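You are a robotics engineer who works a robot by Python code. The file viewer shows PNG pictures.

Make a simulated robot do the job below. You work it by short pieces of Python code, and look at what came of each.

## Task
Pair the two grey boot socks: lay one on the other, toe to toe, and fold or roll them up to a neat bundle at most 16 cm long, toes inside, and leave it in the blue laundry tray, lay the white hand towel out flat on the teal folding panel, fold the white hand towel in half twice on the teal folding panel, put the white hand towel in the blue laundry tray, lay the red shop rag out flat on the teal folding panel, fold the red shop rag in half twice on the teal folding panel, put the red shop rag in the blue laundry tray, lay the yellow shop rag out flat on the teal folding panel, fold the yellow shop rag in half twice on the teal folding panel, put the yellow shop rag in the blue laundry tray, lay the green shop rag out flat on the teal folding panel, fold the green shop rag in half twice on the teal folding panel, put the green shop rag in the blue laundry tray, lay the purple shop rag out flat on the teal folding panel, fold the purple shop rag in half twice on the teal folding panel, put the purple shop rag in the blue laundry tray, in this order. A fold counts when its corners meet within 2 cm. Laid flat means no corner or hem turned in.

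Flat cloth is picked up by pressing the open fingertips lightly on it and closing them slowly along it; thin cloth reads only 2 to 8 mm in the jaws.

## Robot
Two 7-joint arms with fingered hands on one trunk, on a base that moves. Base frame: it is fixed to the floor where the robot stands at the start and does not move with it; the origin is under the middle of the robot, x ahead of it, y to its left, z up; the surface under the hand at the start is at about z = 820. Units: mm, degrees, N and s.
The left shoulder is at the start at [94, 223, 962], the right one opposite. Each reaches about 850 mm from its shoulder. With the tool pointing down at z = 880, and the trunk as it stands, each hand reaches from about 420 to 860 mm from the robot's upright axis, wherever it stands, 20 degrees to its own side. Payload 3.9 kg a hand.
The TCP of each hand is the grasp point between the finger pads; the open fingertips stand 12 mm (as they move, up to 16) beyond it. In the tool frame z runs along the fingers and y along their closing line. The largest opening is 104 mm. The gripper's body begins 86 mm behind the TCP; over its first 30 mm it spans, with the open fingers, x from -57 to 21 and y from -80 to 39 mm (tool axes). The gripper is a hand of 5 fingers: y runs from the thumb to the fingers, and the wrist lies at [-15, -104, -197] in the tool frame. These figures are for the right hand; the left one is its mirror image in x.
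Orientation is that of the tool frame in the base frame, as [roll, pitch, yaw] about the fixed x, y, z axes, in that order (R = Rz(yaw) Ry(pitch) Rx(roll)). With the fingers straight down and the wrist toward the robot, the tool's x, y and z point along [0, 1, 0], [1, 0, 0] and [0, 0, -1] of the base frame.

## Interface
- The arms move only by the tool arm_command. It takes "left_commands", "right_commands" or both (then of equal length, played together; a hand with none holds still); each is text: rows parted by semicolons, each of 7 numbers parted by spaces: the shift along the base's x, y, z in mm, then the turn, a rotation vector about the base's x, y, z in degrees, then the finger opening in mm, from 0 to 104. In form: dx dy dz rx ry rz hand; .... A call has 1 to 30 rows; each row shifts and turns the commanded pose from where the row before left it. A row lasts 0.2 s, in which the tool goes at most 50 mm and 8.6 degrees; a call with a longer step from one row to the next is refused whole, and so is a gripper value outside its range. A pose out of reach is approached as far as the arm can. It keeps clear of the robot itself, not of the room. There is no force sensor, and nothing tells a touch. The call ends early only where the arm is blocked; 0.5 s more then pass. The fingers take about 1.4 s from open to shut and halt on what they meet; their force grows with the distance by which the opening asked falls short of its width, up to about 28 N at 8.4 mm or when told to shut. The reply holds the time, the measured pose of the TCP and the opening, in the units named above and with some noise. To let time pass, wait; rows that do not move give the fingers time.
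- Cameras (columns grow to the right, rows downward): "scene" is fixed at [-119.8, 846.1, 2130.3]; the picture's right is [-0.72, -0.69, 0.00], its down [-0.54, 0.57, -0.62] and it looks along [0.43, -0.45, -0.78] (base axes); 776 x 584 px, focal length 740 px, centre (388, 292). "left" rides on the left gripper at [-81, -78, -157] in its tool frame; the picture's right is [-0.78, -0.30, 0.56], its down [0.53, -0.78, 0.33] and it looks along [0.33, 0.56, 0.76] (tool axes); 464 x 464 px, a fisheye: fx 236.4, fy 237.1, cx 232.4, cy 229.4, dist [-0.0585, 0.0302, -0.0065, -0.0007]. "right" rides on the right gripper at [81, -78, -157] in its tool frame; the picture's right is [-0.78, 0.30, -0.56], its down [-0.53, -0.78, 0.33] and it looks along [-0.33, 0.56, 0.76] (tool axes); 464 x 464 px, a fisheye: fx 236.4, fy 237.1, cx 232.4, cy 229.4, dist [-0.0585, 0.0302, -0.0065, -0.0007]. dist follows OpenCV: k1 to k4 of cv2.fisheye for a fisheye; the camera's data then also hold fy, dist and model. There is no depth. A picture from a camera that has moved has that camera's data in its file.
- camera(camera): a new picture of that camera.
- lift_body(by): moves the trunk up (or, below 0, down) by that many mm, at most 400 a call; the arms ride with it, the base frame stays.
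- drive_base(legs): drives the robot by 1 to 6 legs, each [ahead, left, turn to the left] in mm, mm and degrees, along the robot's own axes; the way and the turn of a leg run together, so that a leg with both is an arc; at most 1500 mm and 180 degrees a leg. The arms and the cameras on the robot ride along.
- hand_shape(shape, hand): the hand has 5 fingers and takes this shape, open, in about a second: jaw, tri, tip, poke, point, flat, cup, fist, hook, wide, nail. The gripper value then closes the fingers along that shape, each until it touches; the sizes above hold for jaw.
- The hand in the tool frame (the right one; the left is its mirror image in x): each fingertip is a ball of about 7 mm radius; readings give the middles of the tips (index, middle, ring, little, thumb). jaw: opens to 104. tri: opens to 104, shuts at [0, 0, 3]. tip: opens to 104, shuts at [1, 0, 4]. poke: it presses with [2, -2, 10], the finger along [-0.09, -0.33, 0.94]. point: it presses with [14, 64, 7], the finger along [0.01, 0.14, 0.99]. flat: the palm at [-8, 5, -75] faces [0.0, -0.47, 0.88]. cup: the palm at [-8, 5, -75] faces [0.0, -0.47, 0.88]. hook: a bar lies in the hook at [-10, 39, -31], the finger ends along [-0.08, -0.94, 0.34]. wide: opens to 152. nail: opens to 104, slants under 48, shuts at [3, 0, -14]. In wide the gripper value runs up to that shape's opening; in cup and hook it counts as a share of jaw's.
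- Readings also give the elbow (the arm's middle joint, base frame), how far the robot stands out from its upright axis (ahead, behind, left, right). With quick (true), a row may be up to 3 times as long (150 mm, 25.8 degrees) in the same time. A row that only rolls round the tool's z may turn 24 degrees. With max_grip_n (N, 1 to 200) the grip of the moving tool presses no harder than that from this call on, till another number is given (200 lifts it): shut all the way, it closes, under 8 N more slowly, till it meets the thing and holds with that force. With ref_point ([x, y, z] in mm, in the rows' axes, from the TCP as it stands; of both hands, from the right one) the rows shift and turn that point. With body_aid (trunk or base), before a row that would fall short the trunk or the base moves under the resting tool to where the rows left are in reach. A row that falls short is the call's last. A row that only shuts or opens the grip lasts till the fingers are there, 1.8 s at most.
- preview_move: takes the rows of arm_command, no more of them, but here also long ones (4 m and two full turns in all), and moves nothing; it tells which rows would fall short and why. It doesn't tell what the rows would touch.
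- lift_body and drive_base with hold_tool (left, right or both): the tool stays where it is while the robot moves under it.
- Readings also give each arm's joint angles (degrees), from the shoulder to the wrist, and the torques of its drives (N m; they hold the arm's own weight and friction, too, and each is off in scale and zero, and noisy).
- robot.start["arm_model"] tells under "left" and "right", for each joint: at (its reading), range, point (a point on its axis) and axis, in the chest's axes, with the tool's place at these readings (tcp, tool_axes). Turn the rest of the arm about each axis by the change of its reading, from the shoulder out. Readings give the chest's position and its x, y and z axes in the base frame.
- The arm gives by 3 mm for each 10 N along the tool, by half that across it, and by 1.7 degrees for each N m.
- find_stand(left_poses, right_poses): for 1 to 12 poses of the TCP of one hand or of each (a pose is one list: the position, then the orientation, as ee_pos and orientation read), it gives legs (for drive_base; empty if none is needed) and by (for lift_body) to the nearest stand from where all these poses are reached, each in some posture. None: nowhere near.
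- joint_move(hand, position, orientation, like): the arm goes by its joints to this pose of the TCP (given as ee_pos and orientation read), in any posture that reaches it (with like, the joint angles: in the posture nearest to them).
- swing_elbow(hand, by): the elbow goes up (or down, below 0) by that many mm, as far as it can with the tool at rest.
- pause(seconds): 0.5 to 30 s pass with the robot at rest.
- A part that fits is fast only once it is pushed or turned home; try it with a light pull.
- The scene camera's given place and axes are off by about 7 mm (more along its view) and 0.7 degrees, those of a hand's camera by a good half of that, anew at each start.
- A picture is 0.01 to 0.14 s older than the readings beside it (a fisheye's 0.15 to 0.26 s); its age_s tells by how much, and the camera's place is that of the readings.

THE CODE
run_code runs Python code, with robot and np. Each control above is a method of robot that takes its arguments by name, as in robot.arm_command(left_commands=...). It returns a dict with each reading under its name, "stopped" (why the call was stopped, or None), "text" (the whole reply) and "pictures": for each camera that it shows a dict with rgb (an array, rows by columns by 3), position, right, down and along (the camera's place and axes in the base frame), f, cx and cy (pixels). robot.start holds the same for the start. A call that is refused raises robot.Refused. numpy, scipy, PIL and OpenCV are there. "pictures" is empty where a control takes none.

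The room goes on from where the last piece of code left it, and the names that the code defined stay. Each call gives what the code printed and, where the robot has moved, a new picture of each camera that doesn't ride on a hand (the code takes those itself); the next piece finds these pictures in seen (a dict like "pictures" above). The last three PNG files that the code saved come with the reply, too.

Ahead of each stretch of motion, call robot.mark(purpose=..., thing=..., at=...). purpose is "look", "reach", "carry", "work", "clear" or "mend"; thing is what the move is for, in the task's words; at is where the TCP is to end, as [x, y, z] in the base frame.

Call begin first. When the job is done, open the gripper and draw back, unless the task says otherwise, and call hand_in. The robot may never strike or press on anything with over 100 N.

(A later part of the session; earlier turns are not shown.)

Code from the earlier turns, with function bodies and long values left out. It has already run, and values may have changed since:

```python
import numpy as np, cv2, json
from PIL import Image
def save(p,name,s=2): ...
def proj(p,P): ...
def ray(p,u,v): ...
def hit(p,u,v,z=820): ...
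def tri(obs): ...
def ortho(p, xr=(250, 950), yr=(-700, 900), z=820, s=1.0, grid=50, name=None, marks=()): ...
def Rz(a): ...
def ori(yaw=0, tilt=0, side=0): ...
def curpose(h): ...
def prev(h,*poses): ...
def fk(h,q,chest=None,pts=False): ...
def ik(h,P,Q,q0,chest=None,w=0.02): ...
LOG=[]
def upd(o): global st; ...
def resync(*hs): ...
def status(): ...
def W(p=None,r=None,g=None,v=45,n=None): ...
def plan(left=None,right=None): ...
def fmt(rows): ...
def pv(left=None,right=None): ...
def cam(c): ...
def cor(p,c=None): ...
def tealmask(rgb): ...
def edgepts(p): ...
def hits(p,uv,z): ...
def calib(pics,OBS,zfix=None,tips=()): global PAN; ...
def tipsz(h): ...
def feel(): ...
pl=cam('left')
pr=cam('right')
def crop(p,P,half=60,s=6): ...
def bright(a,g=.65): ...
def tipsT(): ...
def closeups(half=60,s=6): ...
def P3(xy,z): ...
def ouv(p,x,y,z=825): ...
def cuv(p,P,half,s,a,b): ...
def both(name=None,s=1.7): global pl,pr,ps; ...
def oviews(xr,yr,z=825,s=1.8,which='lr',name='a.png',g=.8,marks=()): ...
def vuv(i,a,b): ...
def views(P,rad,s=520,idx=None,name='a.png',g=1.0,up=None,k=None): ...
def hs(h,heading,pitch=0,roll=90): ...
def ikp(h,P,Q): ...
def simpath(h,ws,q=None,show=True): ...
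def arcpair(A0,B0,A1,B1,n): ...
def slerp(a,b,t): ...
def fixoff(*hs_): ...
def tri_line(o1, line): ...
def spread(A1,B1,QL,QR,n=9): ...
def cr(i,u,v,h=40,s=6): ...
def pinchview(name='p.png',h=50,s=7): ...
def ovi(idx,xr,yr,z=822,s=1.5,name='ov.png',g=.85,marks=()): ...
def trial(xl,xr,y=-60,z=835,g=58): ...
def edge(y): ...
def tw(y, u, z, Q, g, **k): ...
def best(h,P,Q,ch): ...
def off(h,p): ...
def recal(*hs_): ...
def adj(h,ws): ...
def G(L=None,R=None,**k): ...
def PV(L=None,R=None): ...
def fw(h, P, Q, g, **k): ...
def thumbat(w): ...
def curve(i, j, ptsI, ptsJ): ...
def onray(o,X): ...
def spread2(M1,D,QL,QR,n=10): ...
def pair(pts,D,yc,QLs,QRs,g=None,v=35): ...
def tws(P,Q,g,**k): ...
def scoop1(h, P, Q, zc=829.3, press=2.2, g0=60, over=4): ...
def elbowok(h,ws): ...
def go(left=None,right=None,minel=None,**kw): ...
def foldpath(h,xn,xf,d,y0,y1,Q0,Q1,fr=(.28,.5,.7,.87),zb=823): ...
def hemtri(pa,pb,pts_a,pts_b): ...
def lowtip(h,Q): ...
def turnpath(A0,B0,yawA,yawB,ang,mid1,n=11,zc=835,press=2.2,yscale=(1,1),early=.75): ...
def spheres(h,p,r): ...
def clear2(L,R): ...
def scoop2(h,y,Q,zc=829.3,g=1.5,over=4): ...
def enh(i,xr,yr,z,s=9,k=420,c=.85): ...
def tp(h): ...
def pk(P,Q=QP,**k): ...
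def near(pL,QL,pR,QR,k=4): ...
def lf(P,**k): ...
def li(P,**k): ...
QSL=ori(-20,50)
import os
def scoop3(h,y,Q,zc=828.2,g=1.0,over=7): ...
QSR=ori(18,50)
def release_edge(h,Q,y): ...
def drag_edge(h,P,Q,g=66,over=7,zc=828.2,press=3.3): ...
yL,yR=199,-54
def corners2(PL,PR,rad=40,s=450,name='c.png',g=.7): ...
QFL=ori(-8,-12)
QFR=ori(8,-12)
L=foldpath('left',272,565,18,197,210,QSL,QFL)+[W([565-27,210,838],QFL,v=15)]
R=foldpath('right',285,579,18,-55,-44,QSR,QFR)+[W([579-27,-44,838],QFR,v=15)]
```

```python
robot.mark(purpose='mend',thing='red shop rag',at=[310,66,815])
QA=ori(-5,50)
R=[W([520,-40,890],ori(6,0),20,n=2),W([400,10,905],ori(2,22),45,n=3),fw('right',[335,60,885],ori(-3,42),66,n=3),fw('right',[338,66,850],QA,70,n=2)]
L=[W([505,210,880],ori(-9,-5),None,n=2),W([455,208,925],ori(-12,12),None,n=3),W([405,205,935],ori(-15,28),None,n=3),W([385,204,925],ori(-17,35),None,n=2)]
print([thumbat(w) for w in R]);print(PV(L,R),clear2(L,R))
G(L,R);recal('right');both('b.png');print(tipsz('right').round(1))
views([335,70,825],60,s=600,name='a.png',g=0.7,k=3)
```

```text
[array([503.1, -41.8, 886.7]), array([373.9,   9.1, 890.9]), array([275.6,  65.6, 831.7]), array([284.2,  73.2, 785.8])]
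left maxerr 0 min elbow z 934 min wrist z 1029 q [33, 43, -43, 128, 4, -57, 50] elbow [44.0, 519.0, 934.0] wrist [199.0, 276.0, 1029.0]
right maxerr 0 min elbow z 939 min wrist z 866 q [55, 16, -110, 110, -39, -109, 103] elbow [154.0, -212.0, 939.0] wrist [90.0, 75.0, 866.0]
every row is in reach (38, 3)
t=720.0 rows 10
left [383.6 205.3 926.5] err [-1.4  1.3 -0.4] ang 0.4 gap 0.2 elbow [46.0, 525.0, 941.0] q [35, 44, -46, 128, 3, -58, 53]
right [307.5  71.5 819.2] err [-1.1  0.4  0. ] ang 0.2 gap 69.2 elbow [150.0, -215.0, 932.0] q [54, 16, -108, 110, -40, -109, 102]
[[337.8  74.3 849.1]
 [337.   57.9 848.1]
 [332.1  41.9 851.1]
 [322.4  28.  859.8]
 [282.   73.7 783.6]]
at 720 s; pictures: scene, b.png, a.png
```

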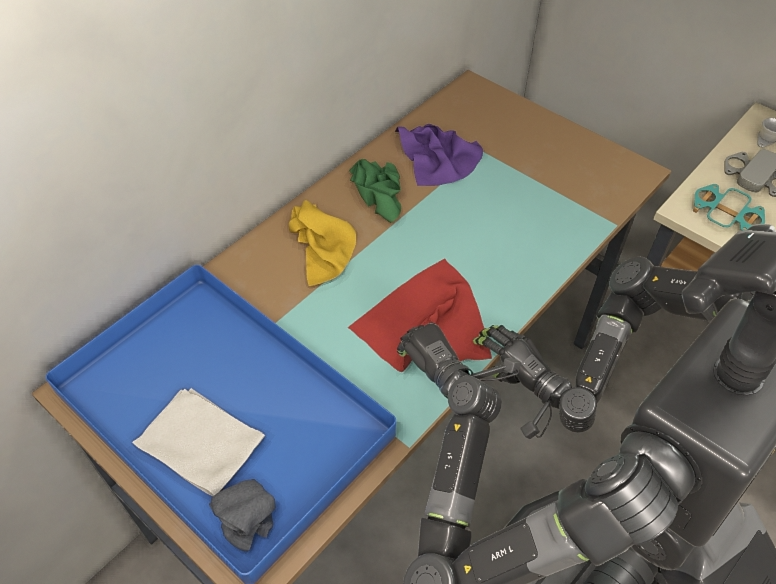

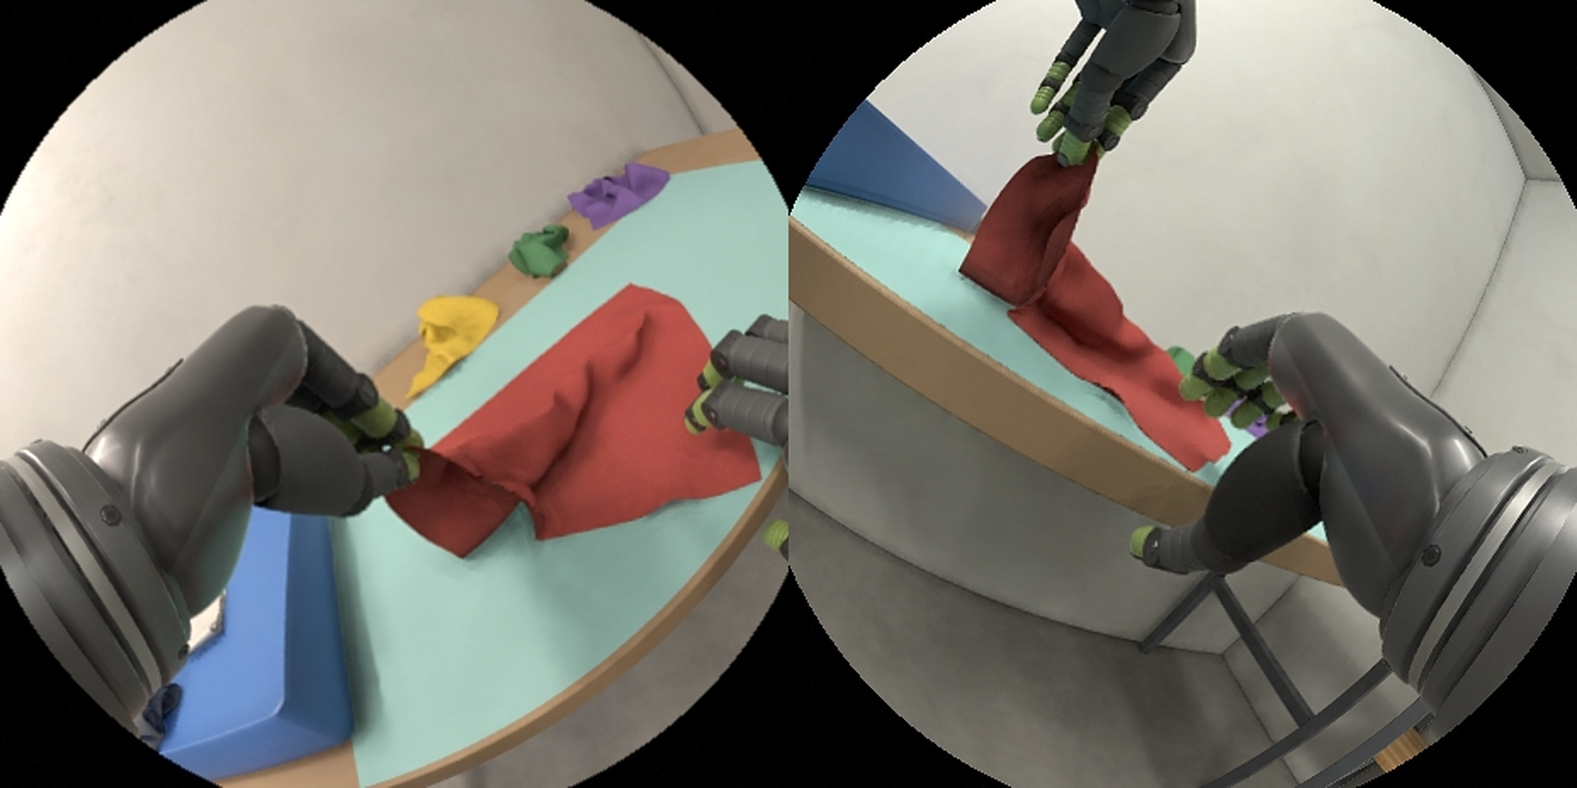

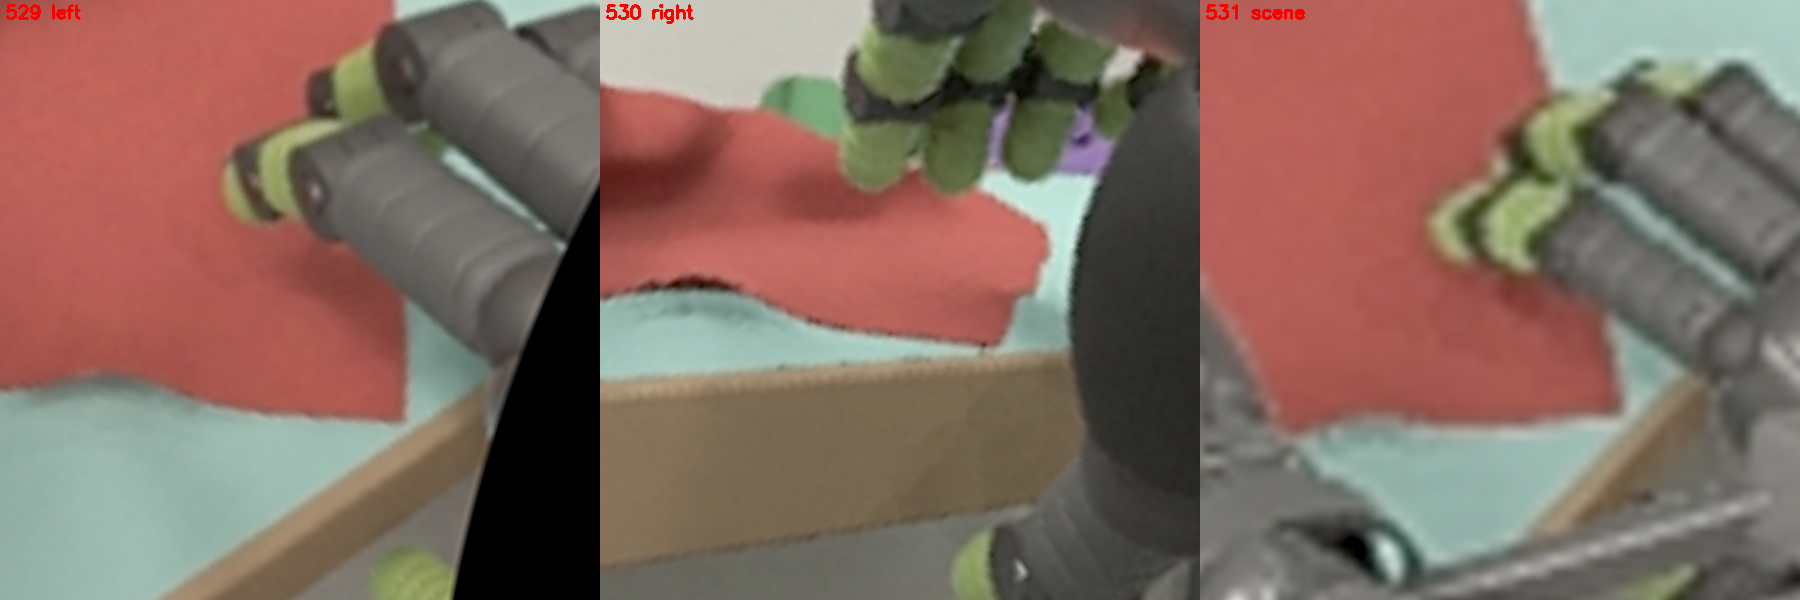

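```python
A=tri([vuv(529,404,421),vuv(530,397,346),vuv(531,424,413)]);print(A,hit(*vuv(529,402,300),z=822).round(),hit(*vuv(529,220,405),z=822).round())
P=A[0][:2]+[31,0];yR=-48;QSR=ori(20,50)
R=[fw('right',[P[0],P[1],835],QA,70,n=2),fw('right',[P[0],P[1],824.9],QA,70,n=2),W(n=1),fw('right',[322,5,824.9],ori(12,50),70,n=3),fw('right',[edge(yR)+5,yR,824.9],QSR,66,n=4)]
L=[W(n=2),W([365,203,912],ori(-18,40),None,n=2),W(n=1),W([330,201,885],ori(-20,46),None,n=3),W([300,199,858],QSL,None,n=4)]
print(PV(L,R),clear2(L,R));G(L,R,quiet=True);both('b.png');print(tipsz('right').round(1),edge(yR))
views([297,-50,822],45,s=600,name='a.png',g=0.7,k=3)
```

```text
(array([300.7,  70. , 823.1]), [0.9, 1.7, 1.6]) [325.  50. 822.] [324.  96. 822.]
left maxerr 0 min elbow z 887 min wrist z 906 q [-2, 41, -36, 129, -44, -31, 71] elbow [-102.0, 513.0, 887.0] wrist [100.0, 288.0, 906.0]
right maxerr 0 min elbow z 919 min wrist z 842 q [63, 52, -127, 121, -63, -75, 124] elbow [85.0, -387.0, 1024.0] wrist [77.0, -144.0, 843.0]
every row is in reach (91, 5)
[[303.5 -42.8 828.2]
 [309.6 -60.  828.2]
 [312.4 -74.5 831.4]
 [309.9 -92.9 840.6]
 [255.7 -67.5 765.5]] 299.256
at 724 s; pictures: scene, b.png, a.png
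```

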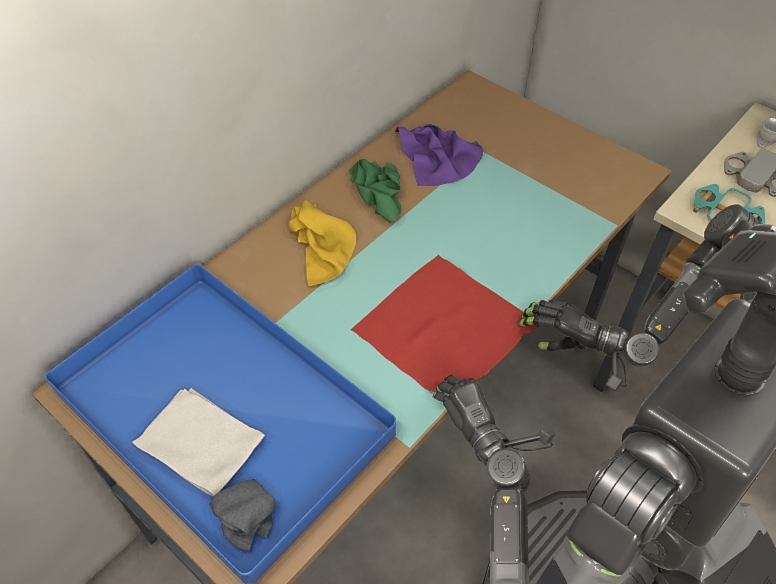

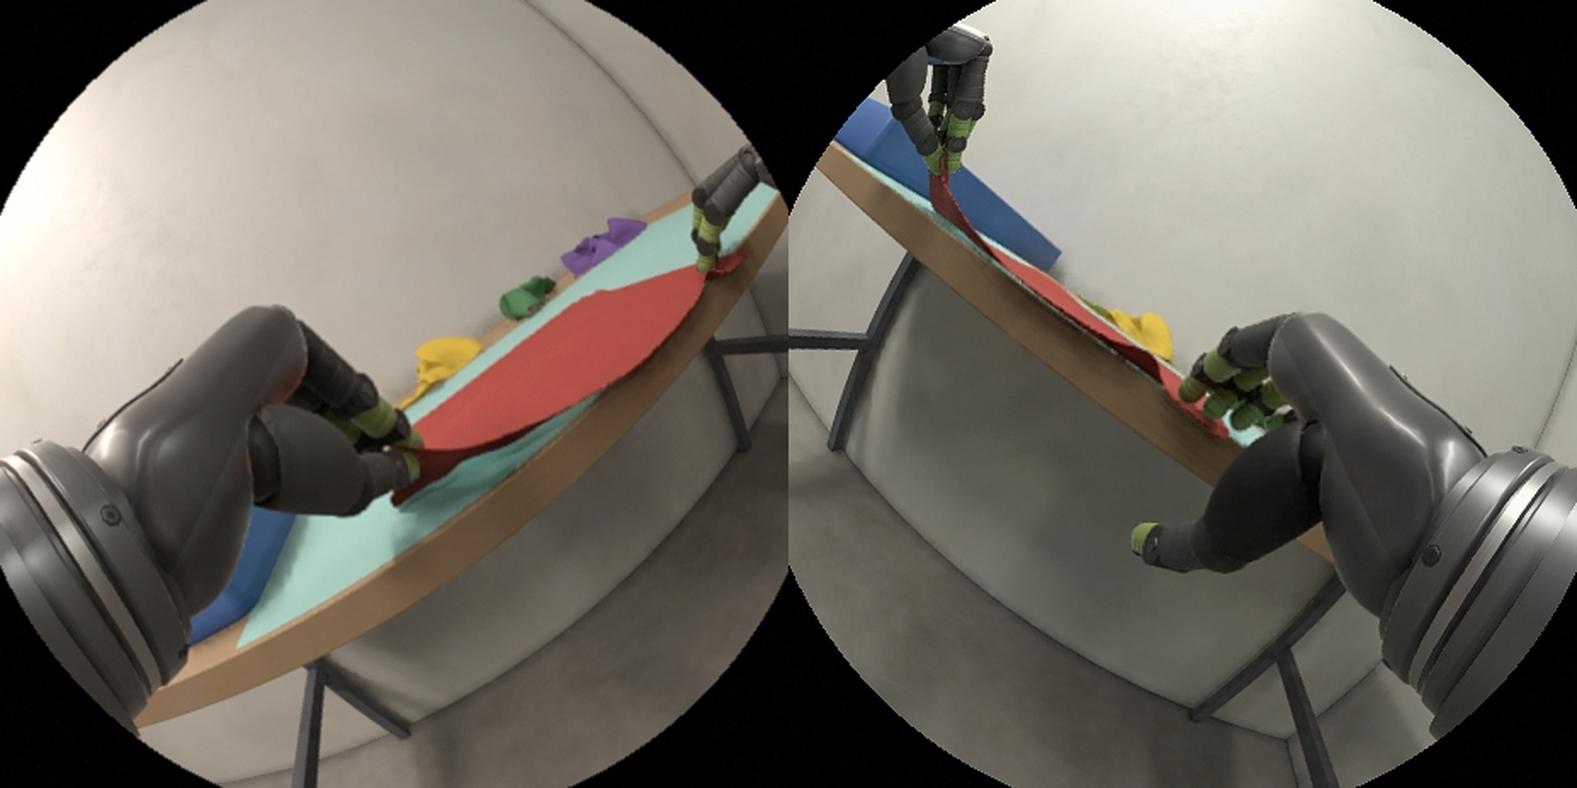

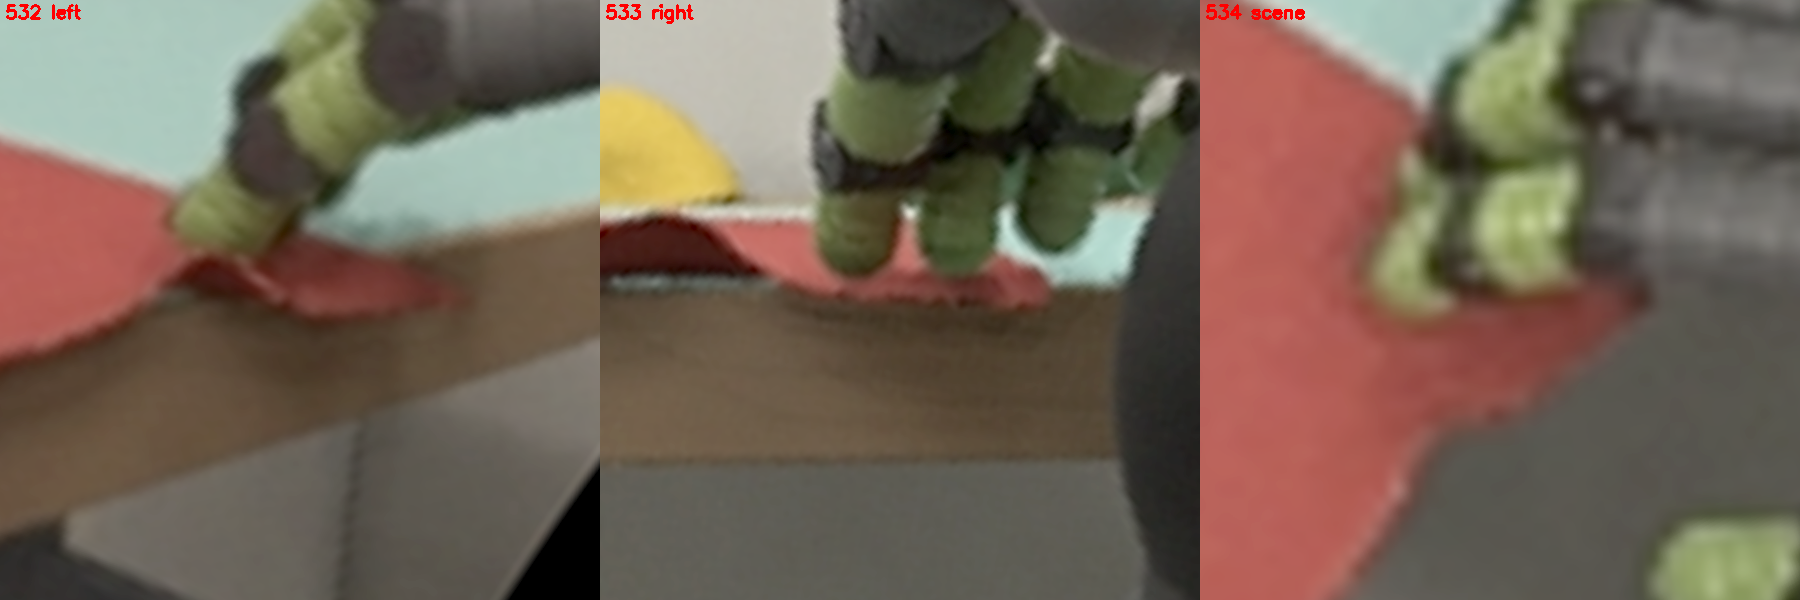

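```python
S=scoop3('right',yR,QSR,over=4)
G(None,S[:2],quiet=True,max_grip_n=12);both();i1=len(LOG)-3;print(tipsz('right').round(1))
G(None,S[2:],quiet=True);both();tipsT();print(tipsz('right').round(1))
views([297,-50,825],40,s=500,idx=list(range(i1,i1+6)),name='c.png',g=0.7,k=3)
oviews((250,640),(-110,270),z=822,s=2.0,which='s',name='a.png',g=.7)
```

```text
[[297.8 -41.5 827.6]
 [303.4 -56.6 828.8]
 [304.6 -73.6 826.6]
 [301.9 -90.6 836.5]
 [288.  -49.7 816.1]]
[[-6.8, 4.4, 5.3], [11.8, -0.2, 4.2], [28.1, -0.5, -0.1], [42.9, 2.2, -11.5], [-0.2, -5.1, 2.3]] [[5.2, 6.7, 3.0], [-10.6, 6.9, 3.3], [-28.2, 3.2, 1.0], [-42.5, 3.9, -12.1], [1.9, -8.8, 2.3]]
[[296.9 -42.  833.4]
 [302.7 -56.7 833.4]
 [304.8 -74.6 832.1]
 [300.7 -91.3 841. ]
 [288.2 -48.7 822. ]]
at 728 s; pictures: scene, c.png, a.png
```

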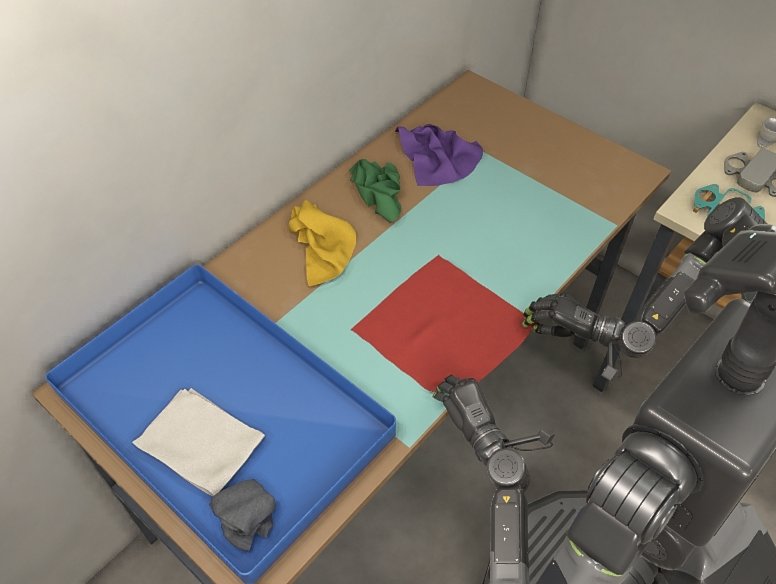

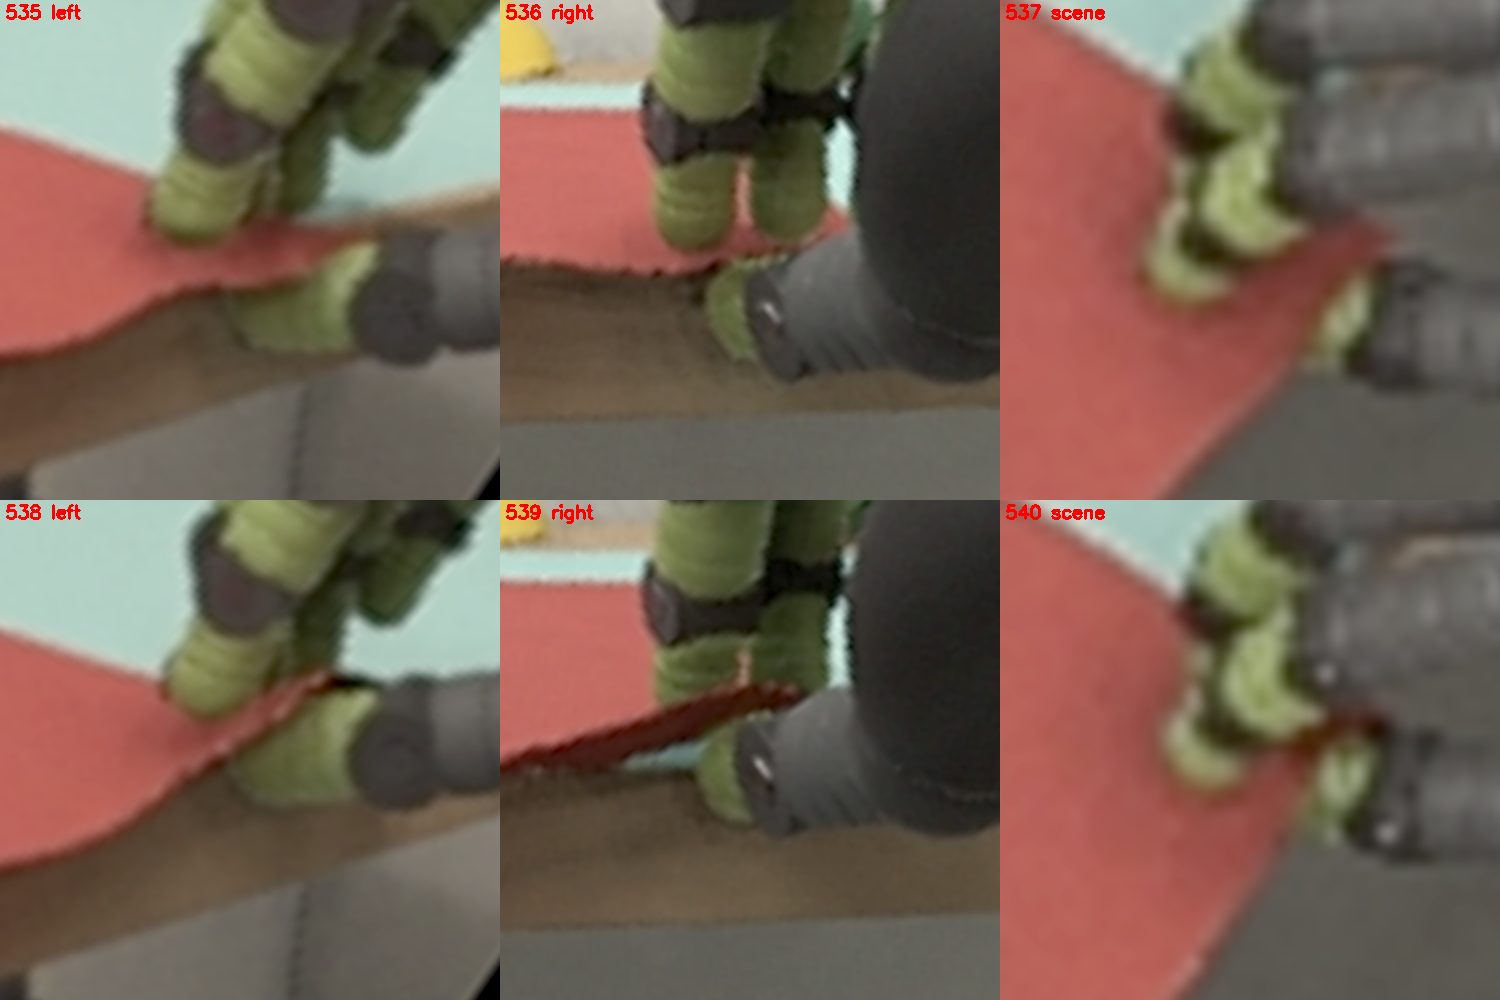

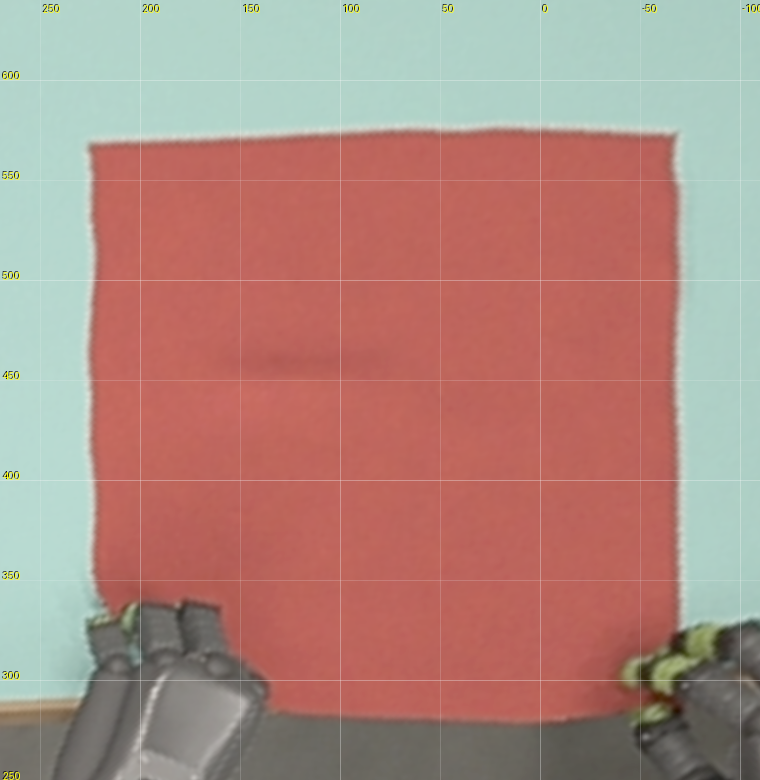

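```python
G(None,[W(g=0,n=3)],quiet=True);tipsT()
G(None,[W([306,-49,858],QSR,0,n=2)],quiet=True);tipsT();status();both()
corners2([300,200,850],[306,-50,850],rad=40)
```

```text
[[-6.8, 4.4, 5.3], [11.8, -0.2, 4.2], [28.1, -0.5, -0.1], [42.9, 2.2, -11.5], [-0.2, -5.1, 2.3]] [[5.2, 6.7, 3.0], [-11.6, 5.7, 3.5], [-28.2, 3.2, 1.0], [-42.5, 3.9, -12.1], [1.9, -8.8, 2.3]]
[[-6.8, 4.4, 5.3], [11.8, -0.2, 4.2], [28.1, -0.5, -0.1], [42.9, 2.2, -11.5], [-0.2, -5.1, 2.3]] [[6.1, 6.9, 3.9], [-11.6, 5.7, 3.5], [-28.2, 3.2, 1.0], [-42.5, 3.9, -12.1], [0.3, -6.6, 2.2]]
left [298.5 198.4 857. ] err [-1.5 -0.6 -2.1] ang 0.1 gap 0.2 elbow [-101.0, 513.0, 890.0] q [-2, 42, -36, 130, -46, -32, 73]
right [308.1 -49.5 855.2] err [ 2.1 -0.5 -2.8] ang 0.4 gap 2.1 elbow [71.0, -404.0, 1043.0] q [64, 57, -115, 128, -55, -66, 116]
at 730 s; pictures: scene, c.png
```

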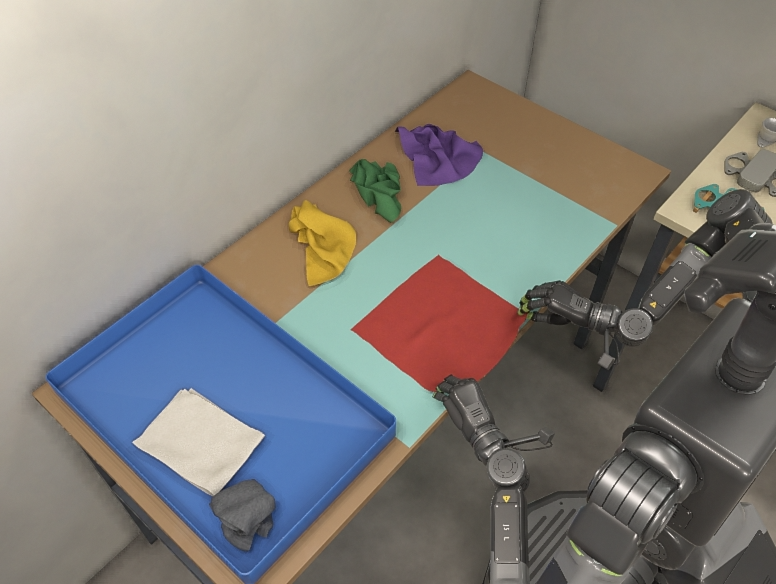

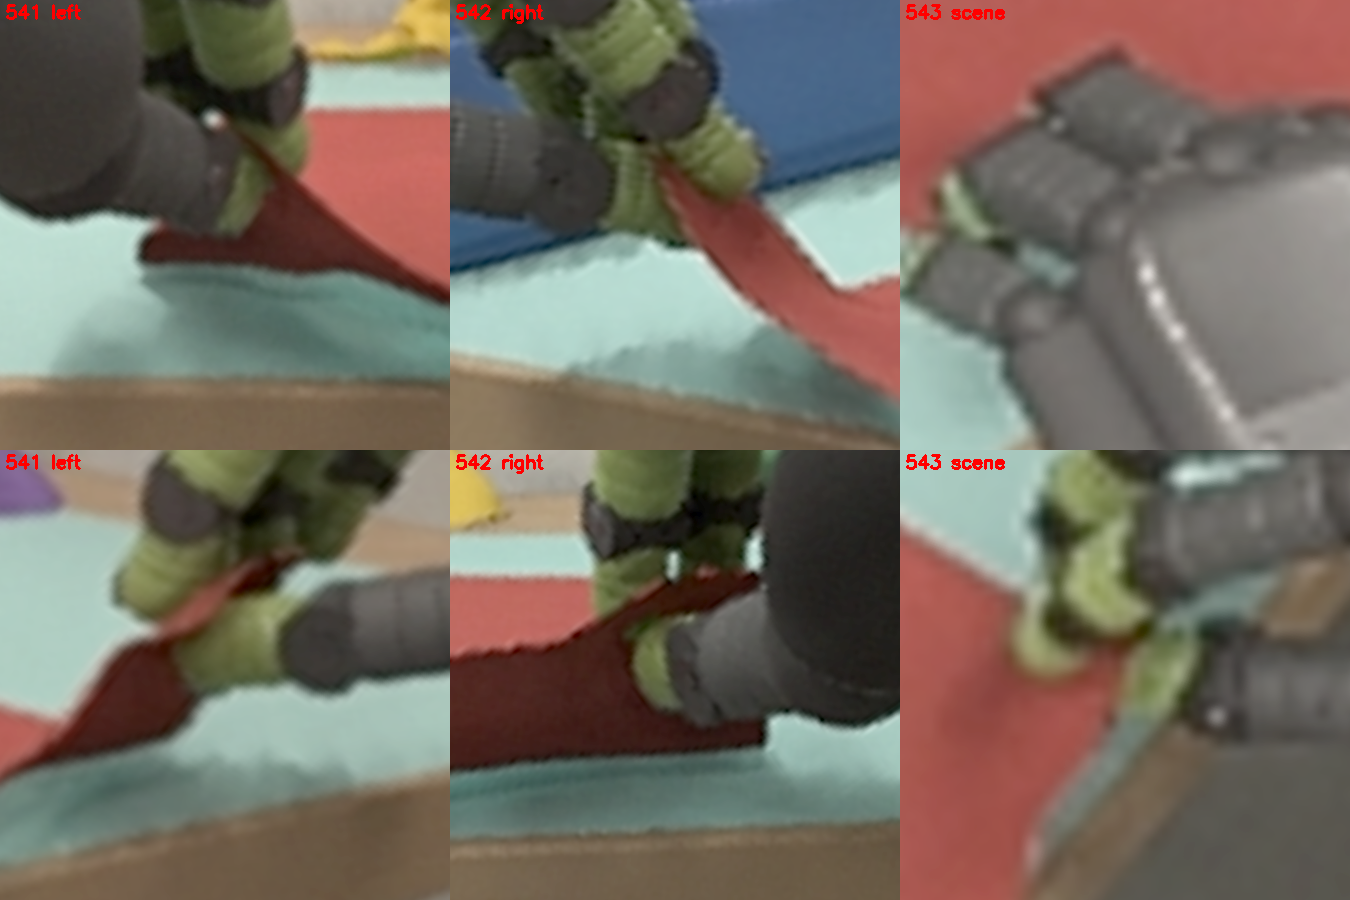

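```python
robot.mark(purpose='work',thing='red shop rag',at=[543,79,836])
L=foldpath('left',277,568,18,199,204.5,QSL,QFL)+[W([568-27,204.5,838],QFL,v=15)]
R=foldpath('right',281,573,18,-49,-47.5,QSR,QFR)+[W([573-28,-47.5,838],QFR,v=15)]
G(L[:2],R[:2],quiet=True);both('b.png');tipsT()
def redat(p,P,r=6):
    u,v=proj(cor(p),np.array(P,float));a=p['rgb'][int(v)-r:int(v)+r,int(u)-r:int(u)+r].reshape(-1,3).mean(0);return a.round()
print(redat(pl,tp('right')+[-5,10,-30],3),redat(pr,tp('left')+[-5,-10,-30],3))
```

```text
[[-7.4, 4.1, 4.5], [11.8, -0.2, 4.2], [28.1, -0.5, -0.1], [42.9, 2.2, -11.5], [-0.2, -5.1, 2.3]] [[6.7, 6.1, 5.0], [-12.0, 4.4, 3.7], [-27.7, 0.1, 0.8], [-42.0, 1.0, -11.6], [-0.2, -7.4, 2.7]]
[133.  50.  45.] [106.  44.  39.]
at 733 s; pictures: scene, b.png
```

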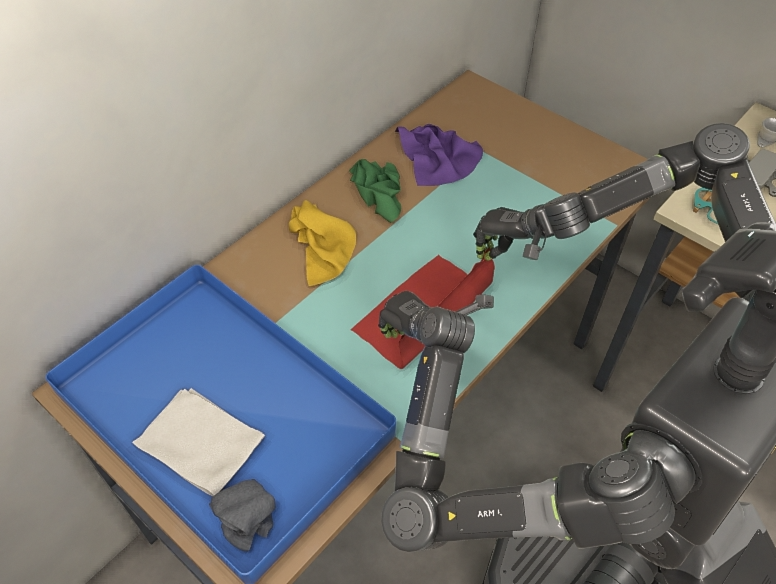

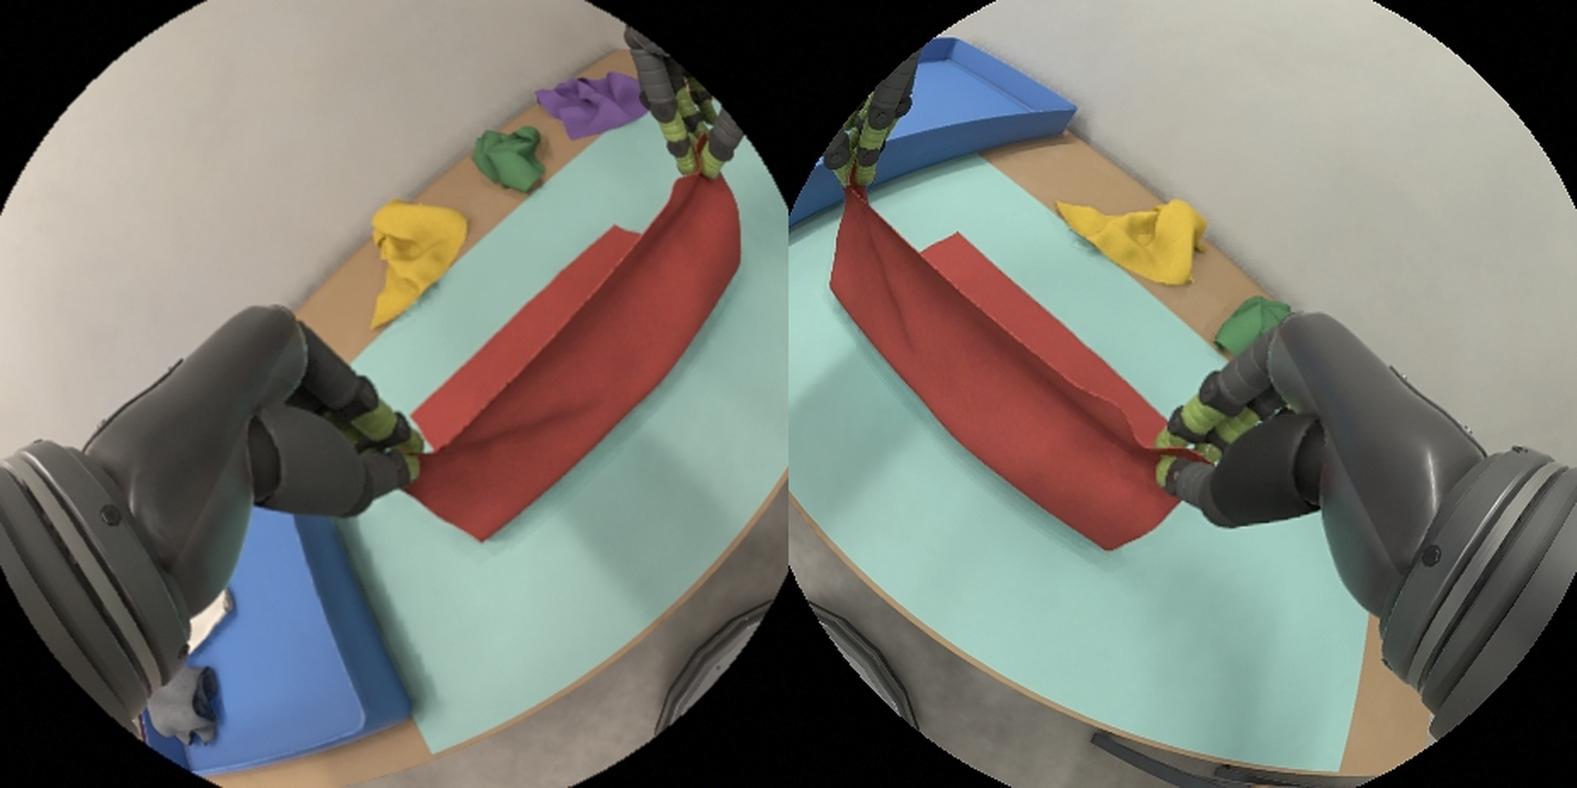

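```python
oviews((350,640),(-110,270),z=822,s=1.55,which='lrs',name='d.png',g=.7)
G(L[2:],R[2:],quiet=True);both('b.png');print(tipsz('left').round(1),tipsz('right').round(1))
corners2([553,210,830],[558,-52,830],rad=50)
oviews((350,640),(-110,270),z=823,s=1.55,which='lrs',name='a.png',g=.7)
Image.fromarray(np.vstack([np.array(Image.open('d.png')),np.array(Image.open('a.png'))])).save('a.png');os.remove('d.png')
```

```text
[[544.9 197.3 836.4]
 [543.5 216.8 837.7]
 [546.3 232.9 842. ]
 [553.3 246.8 852.6]
 [538.1 205.1 838.9]] [[552.2 -44.3 833.6]
 [552.5 -62.1 834.8]
 [552.1 -79.  839. ]
 [557.6 -92.7 850.9]
 [542.  -51.8 838.4]]
at 736 s; pictures: scene, b.png, c.png, a.png
```

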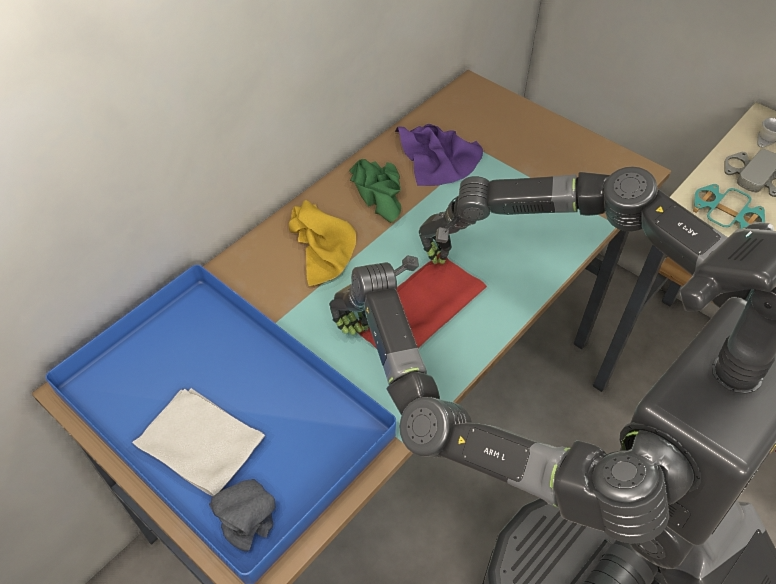

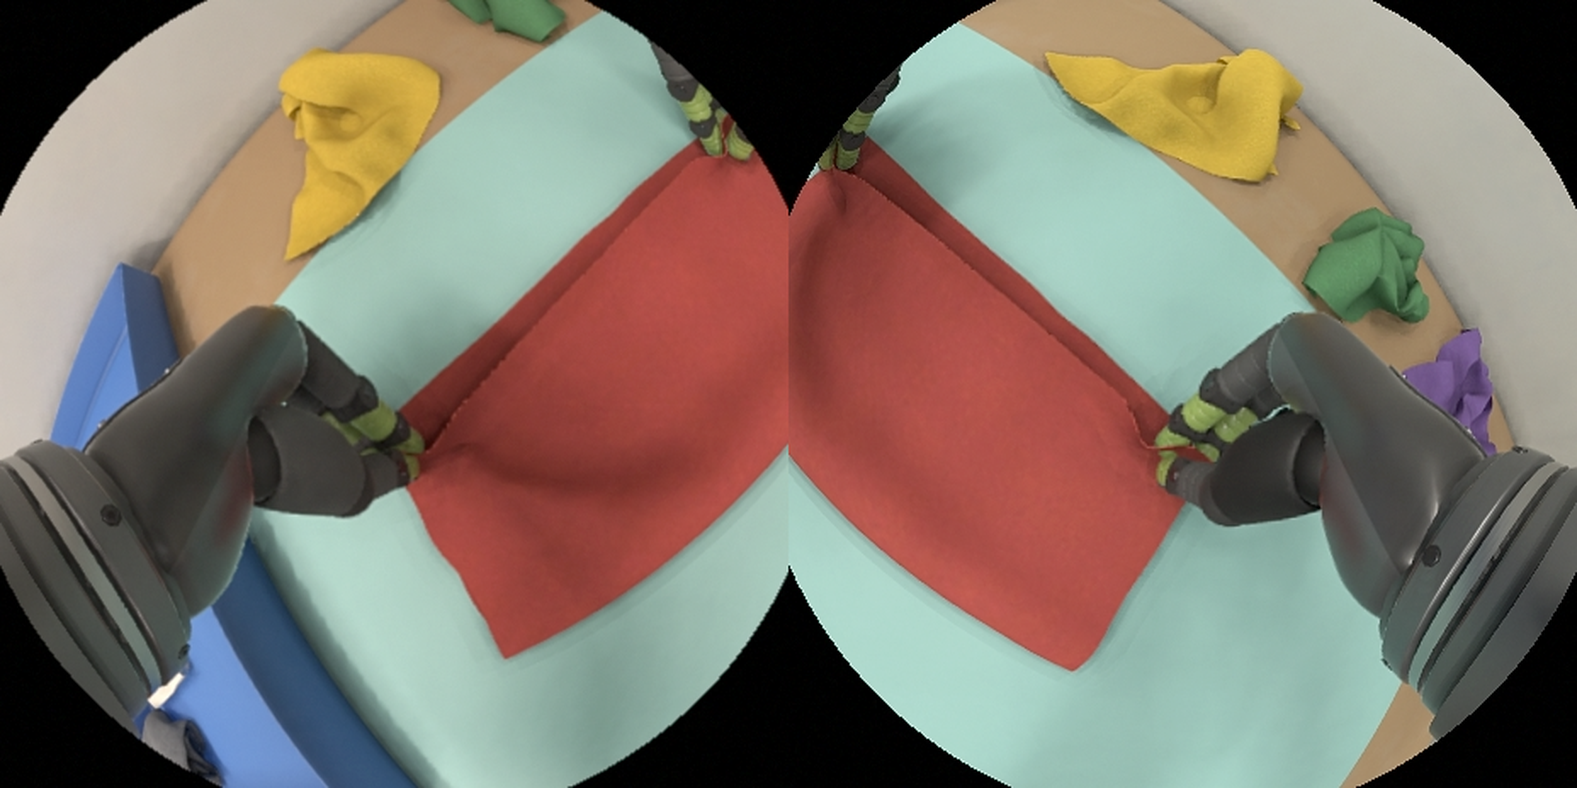

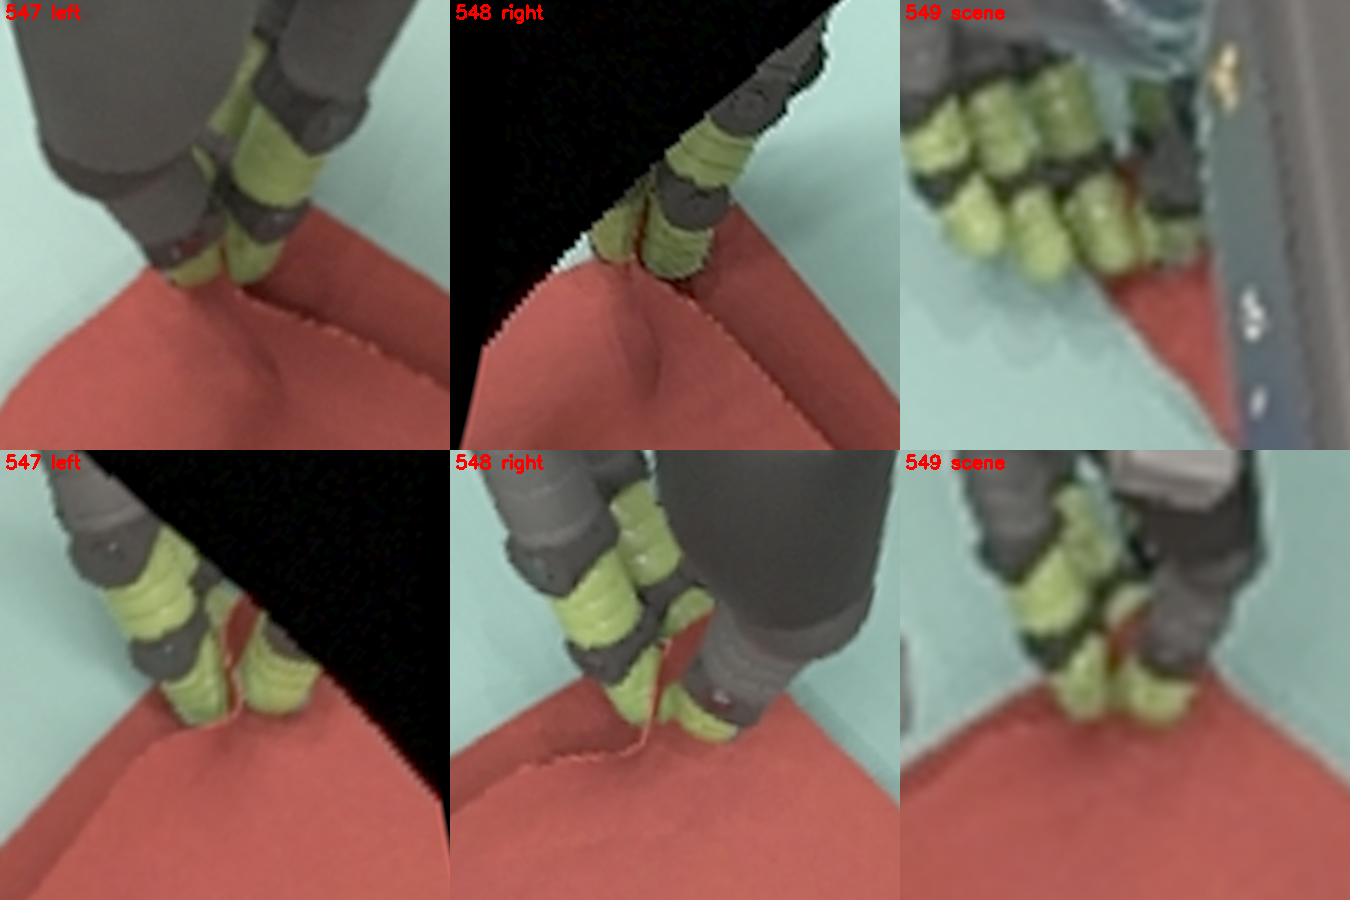

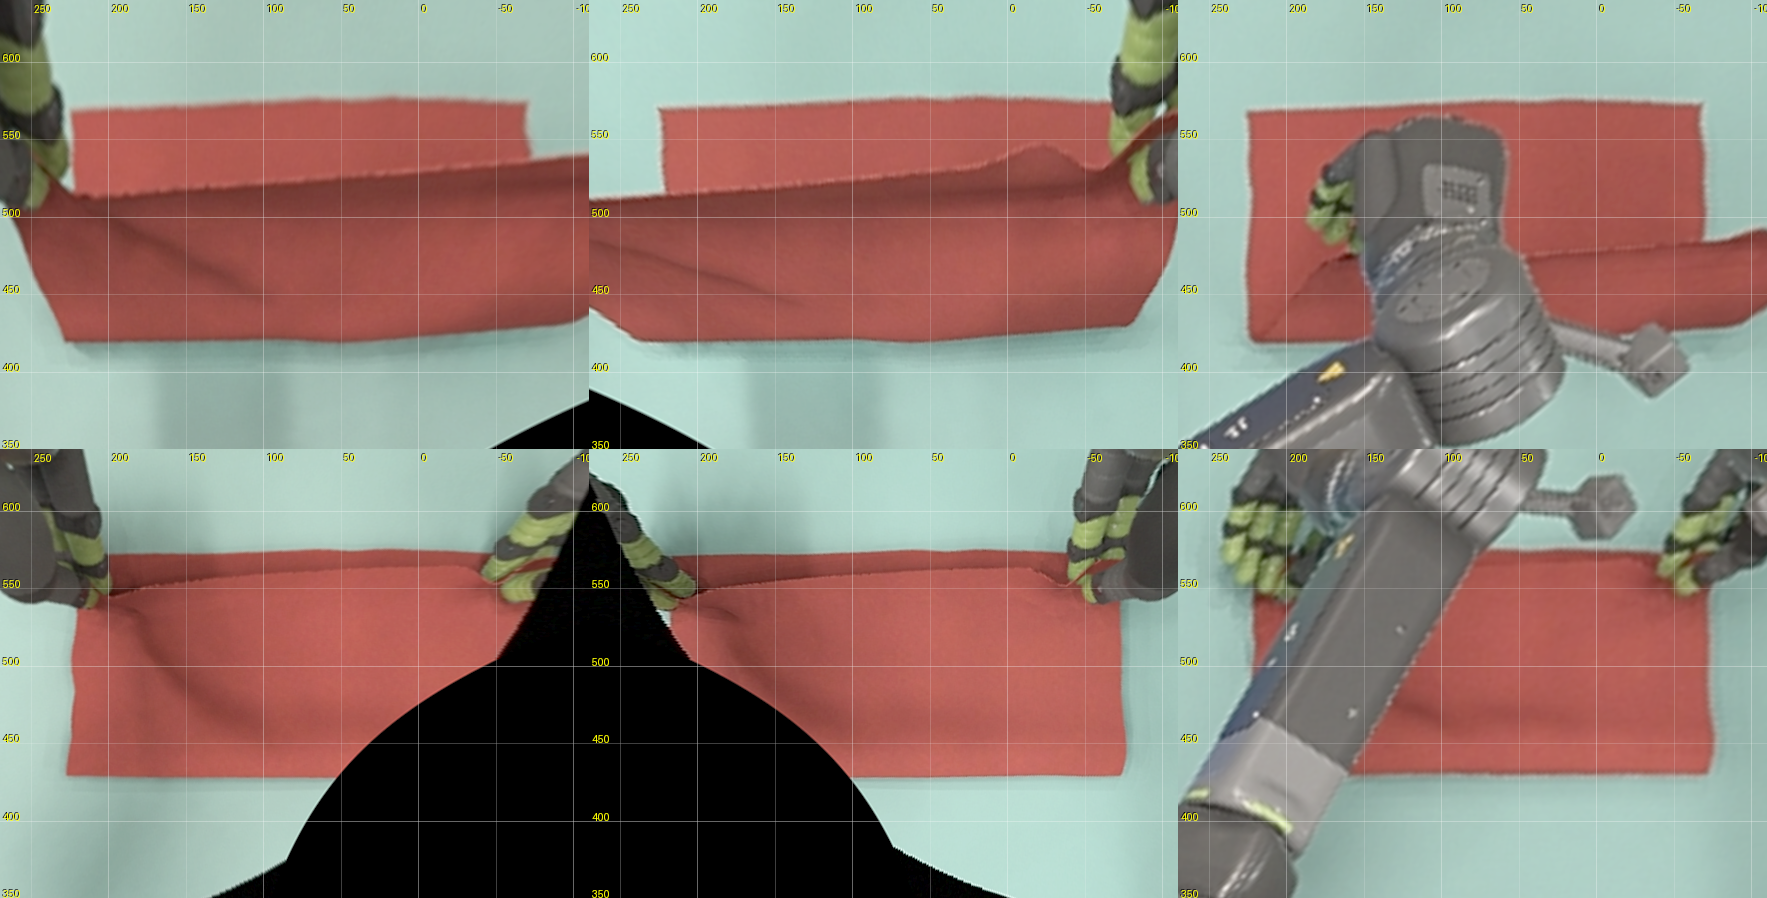

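```python
pL=tp('left')+[9,4,-2];pR=tp('right')+[4,4,-1]
def letgo(p,Q): return [W(p,Q,None,n=2),W(p+[2,0,1],Q,14,n=2),W(p+[4,0,12],Q,30,n=2),W(p+[0,0,40],Q,30,n=2)]
L=letgo(pL,QFL);R=letgo(pR,QFR)
G(L[:1],R[:1],quiet=True);robot.mark(purpose='clear',thing='red shop rag',at=[550,83,878]);G(L[1:],R[1:],quiet=True);recal();both('b.png')
corners2([560,215,825],[565,-58,825],rad=45)
oviews((350,640),(-110,270),z=823,s=1.55,which='lrs',name='a.png',g=.7)
```

```text
at 739 s; pictures: scene, b.png, c.png, a.png
```

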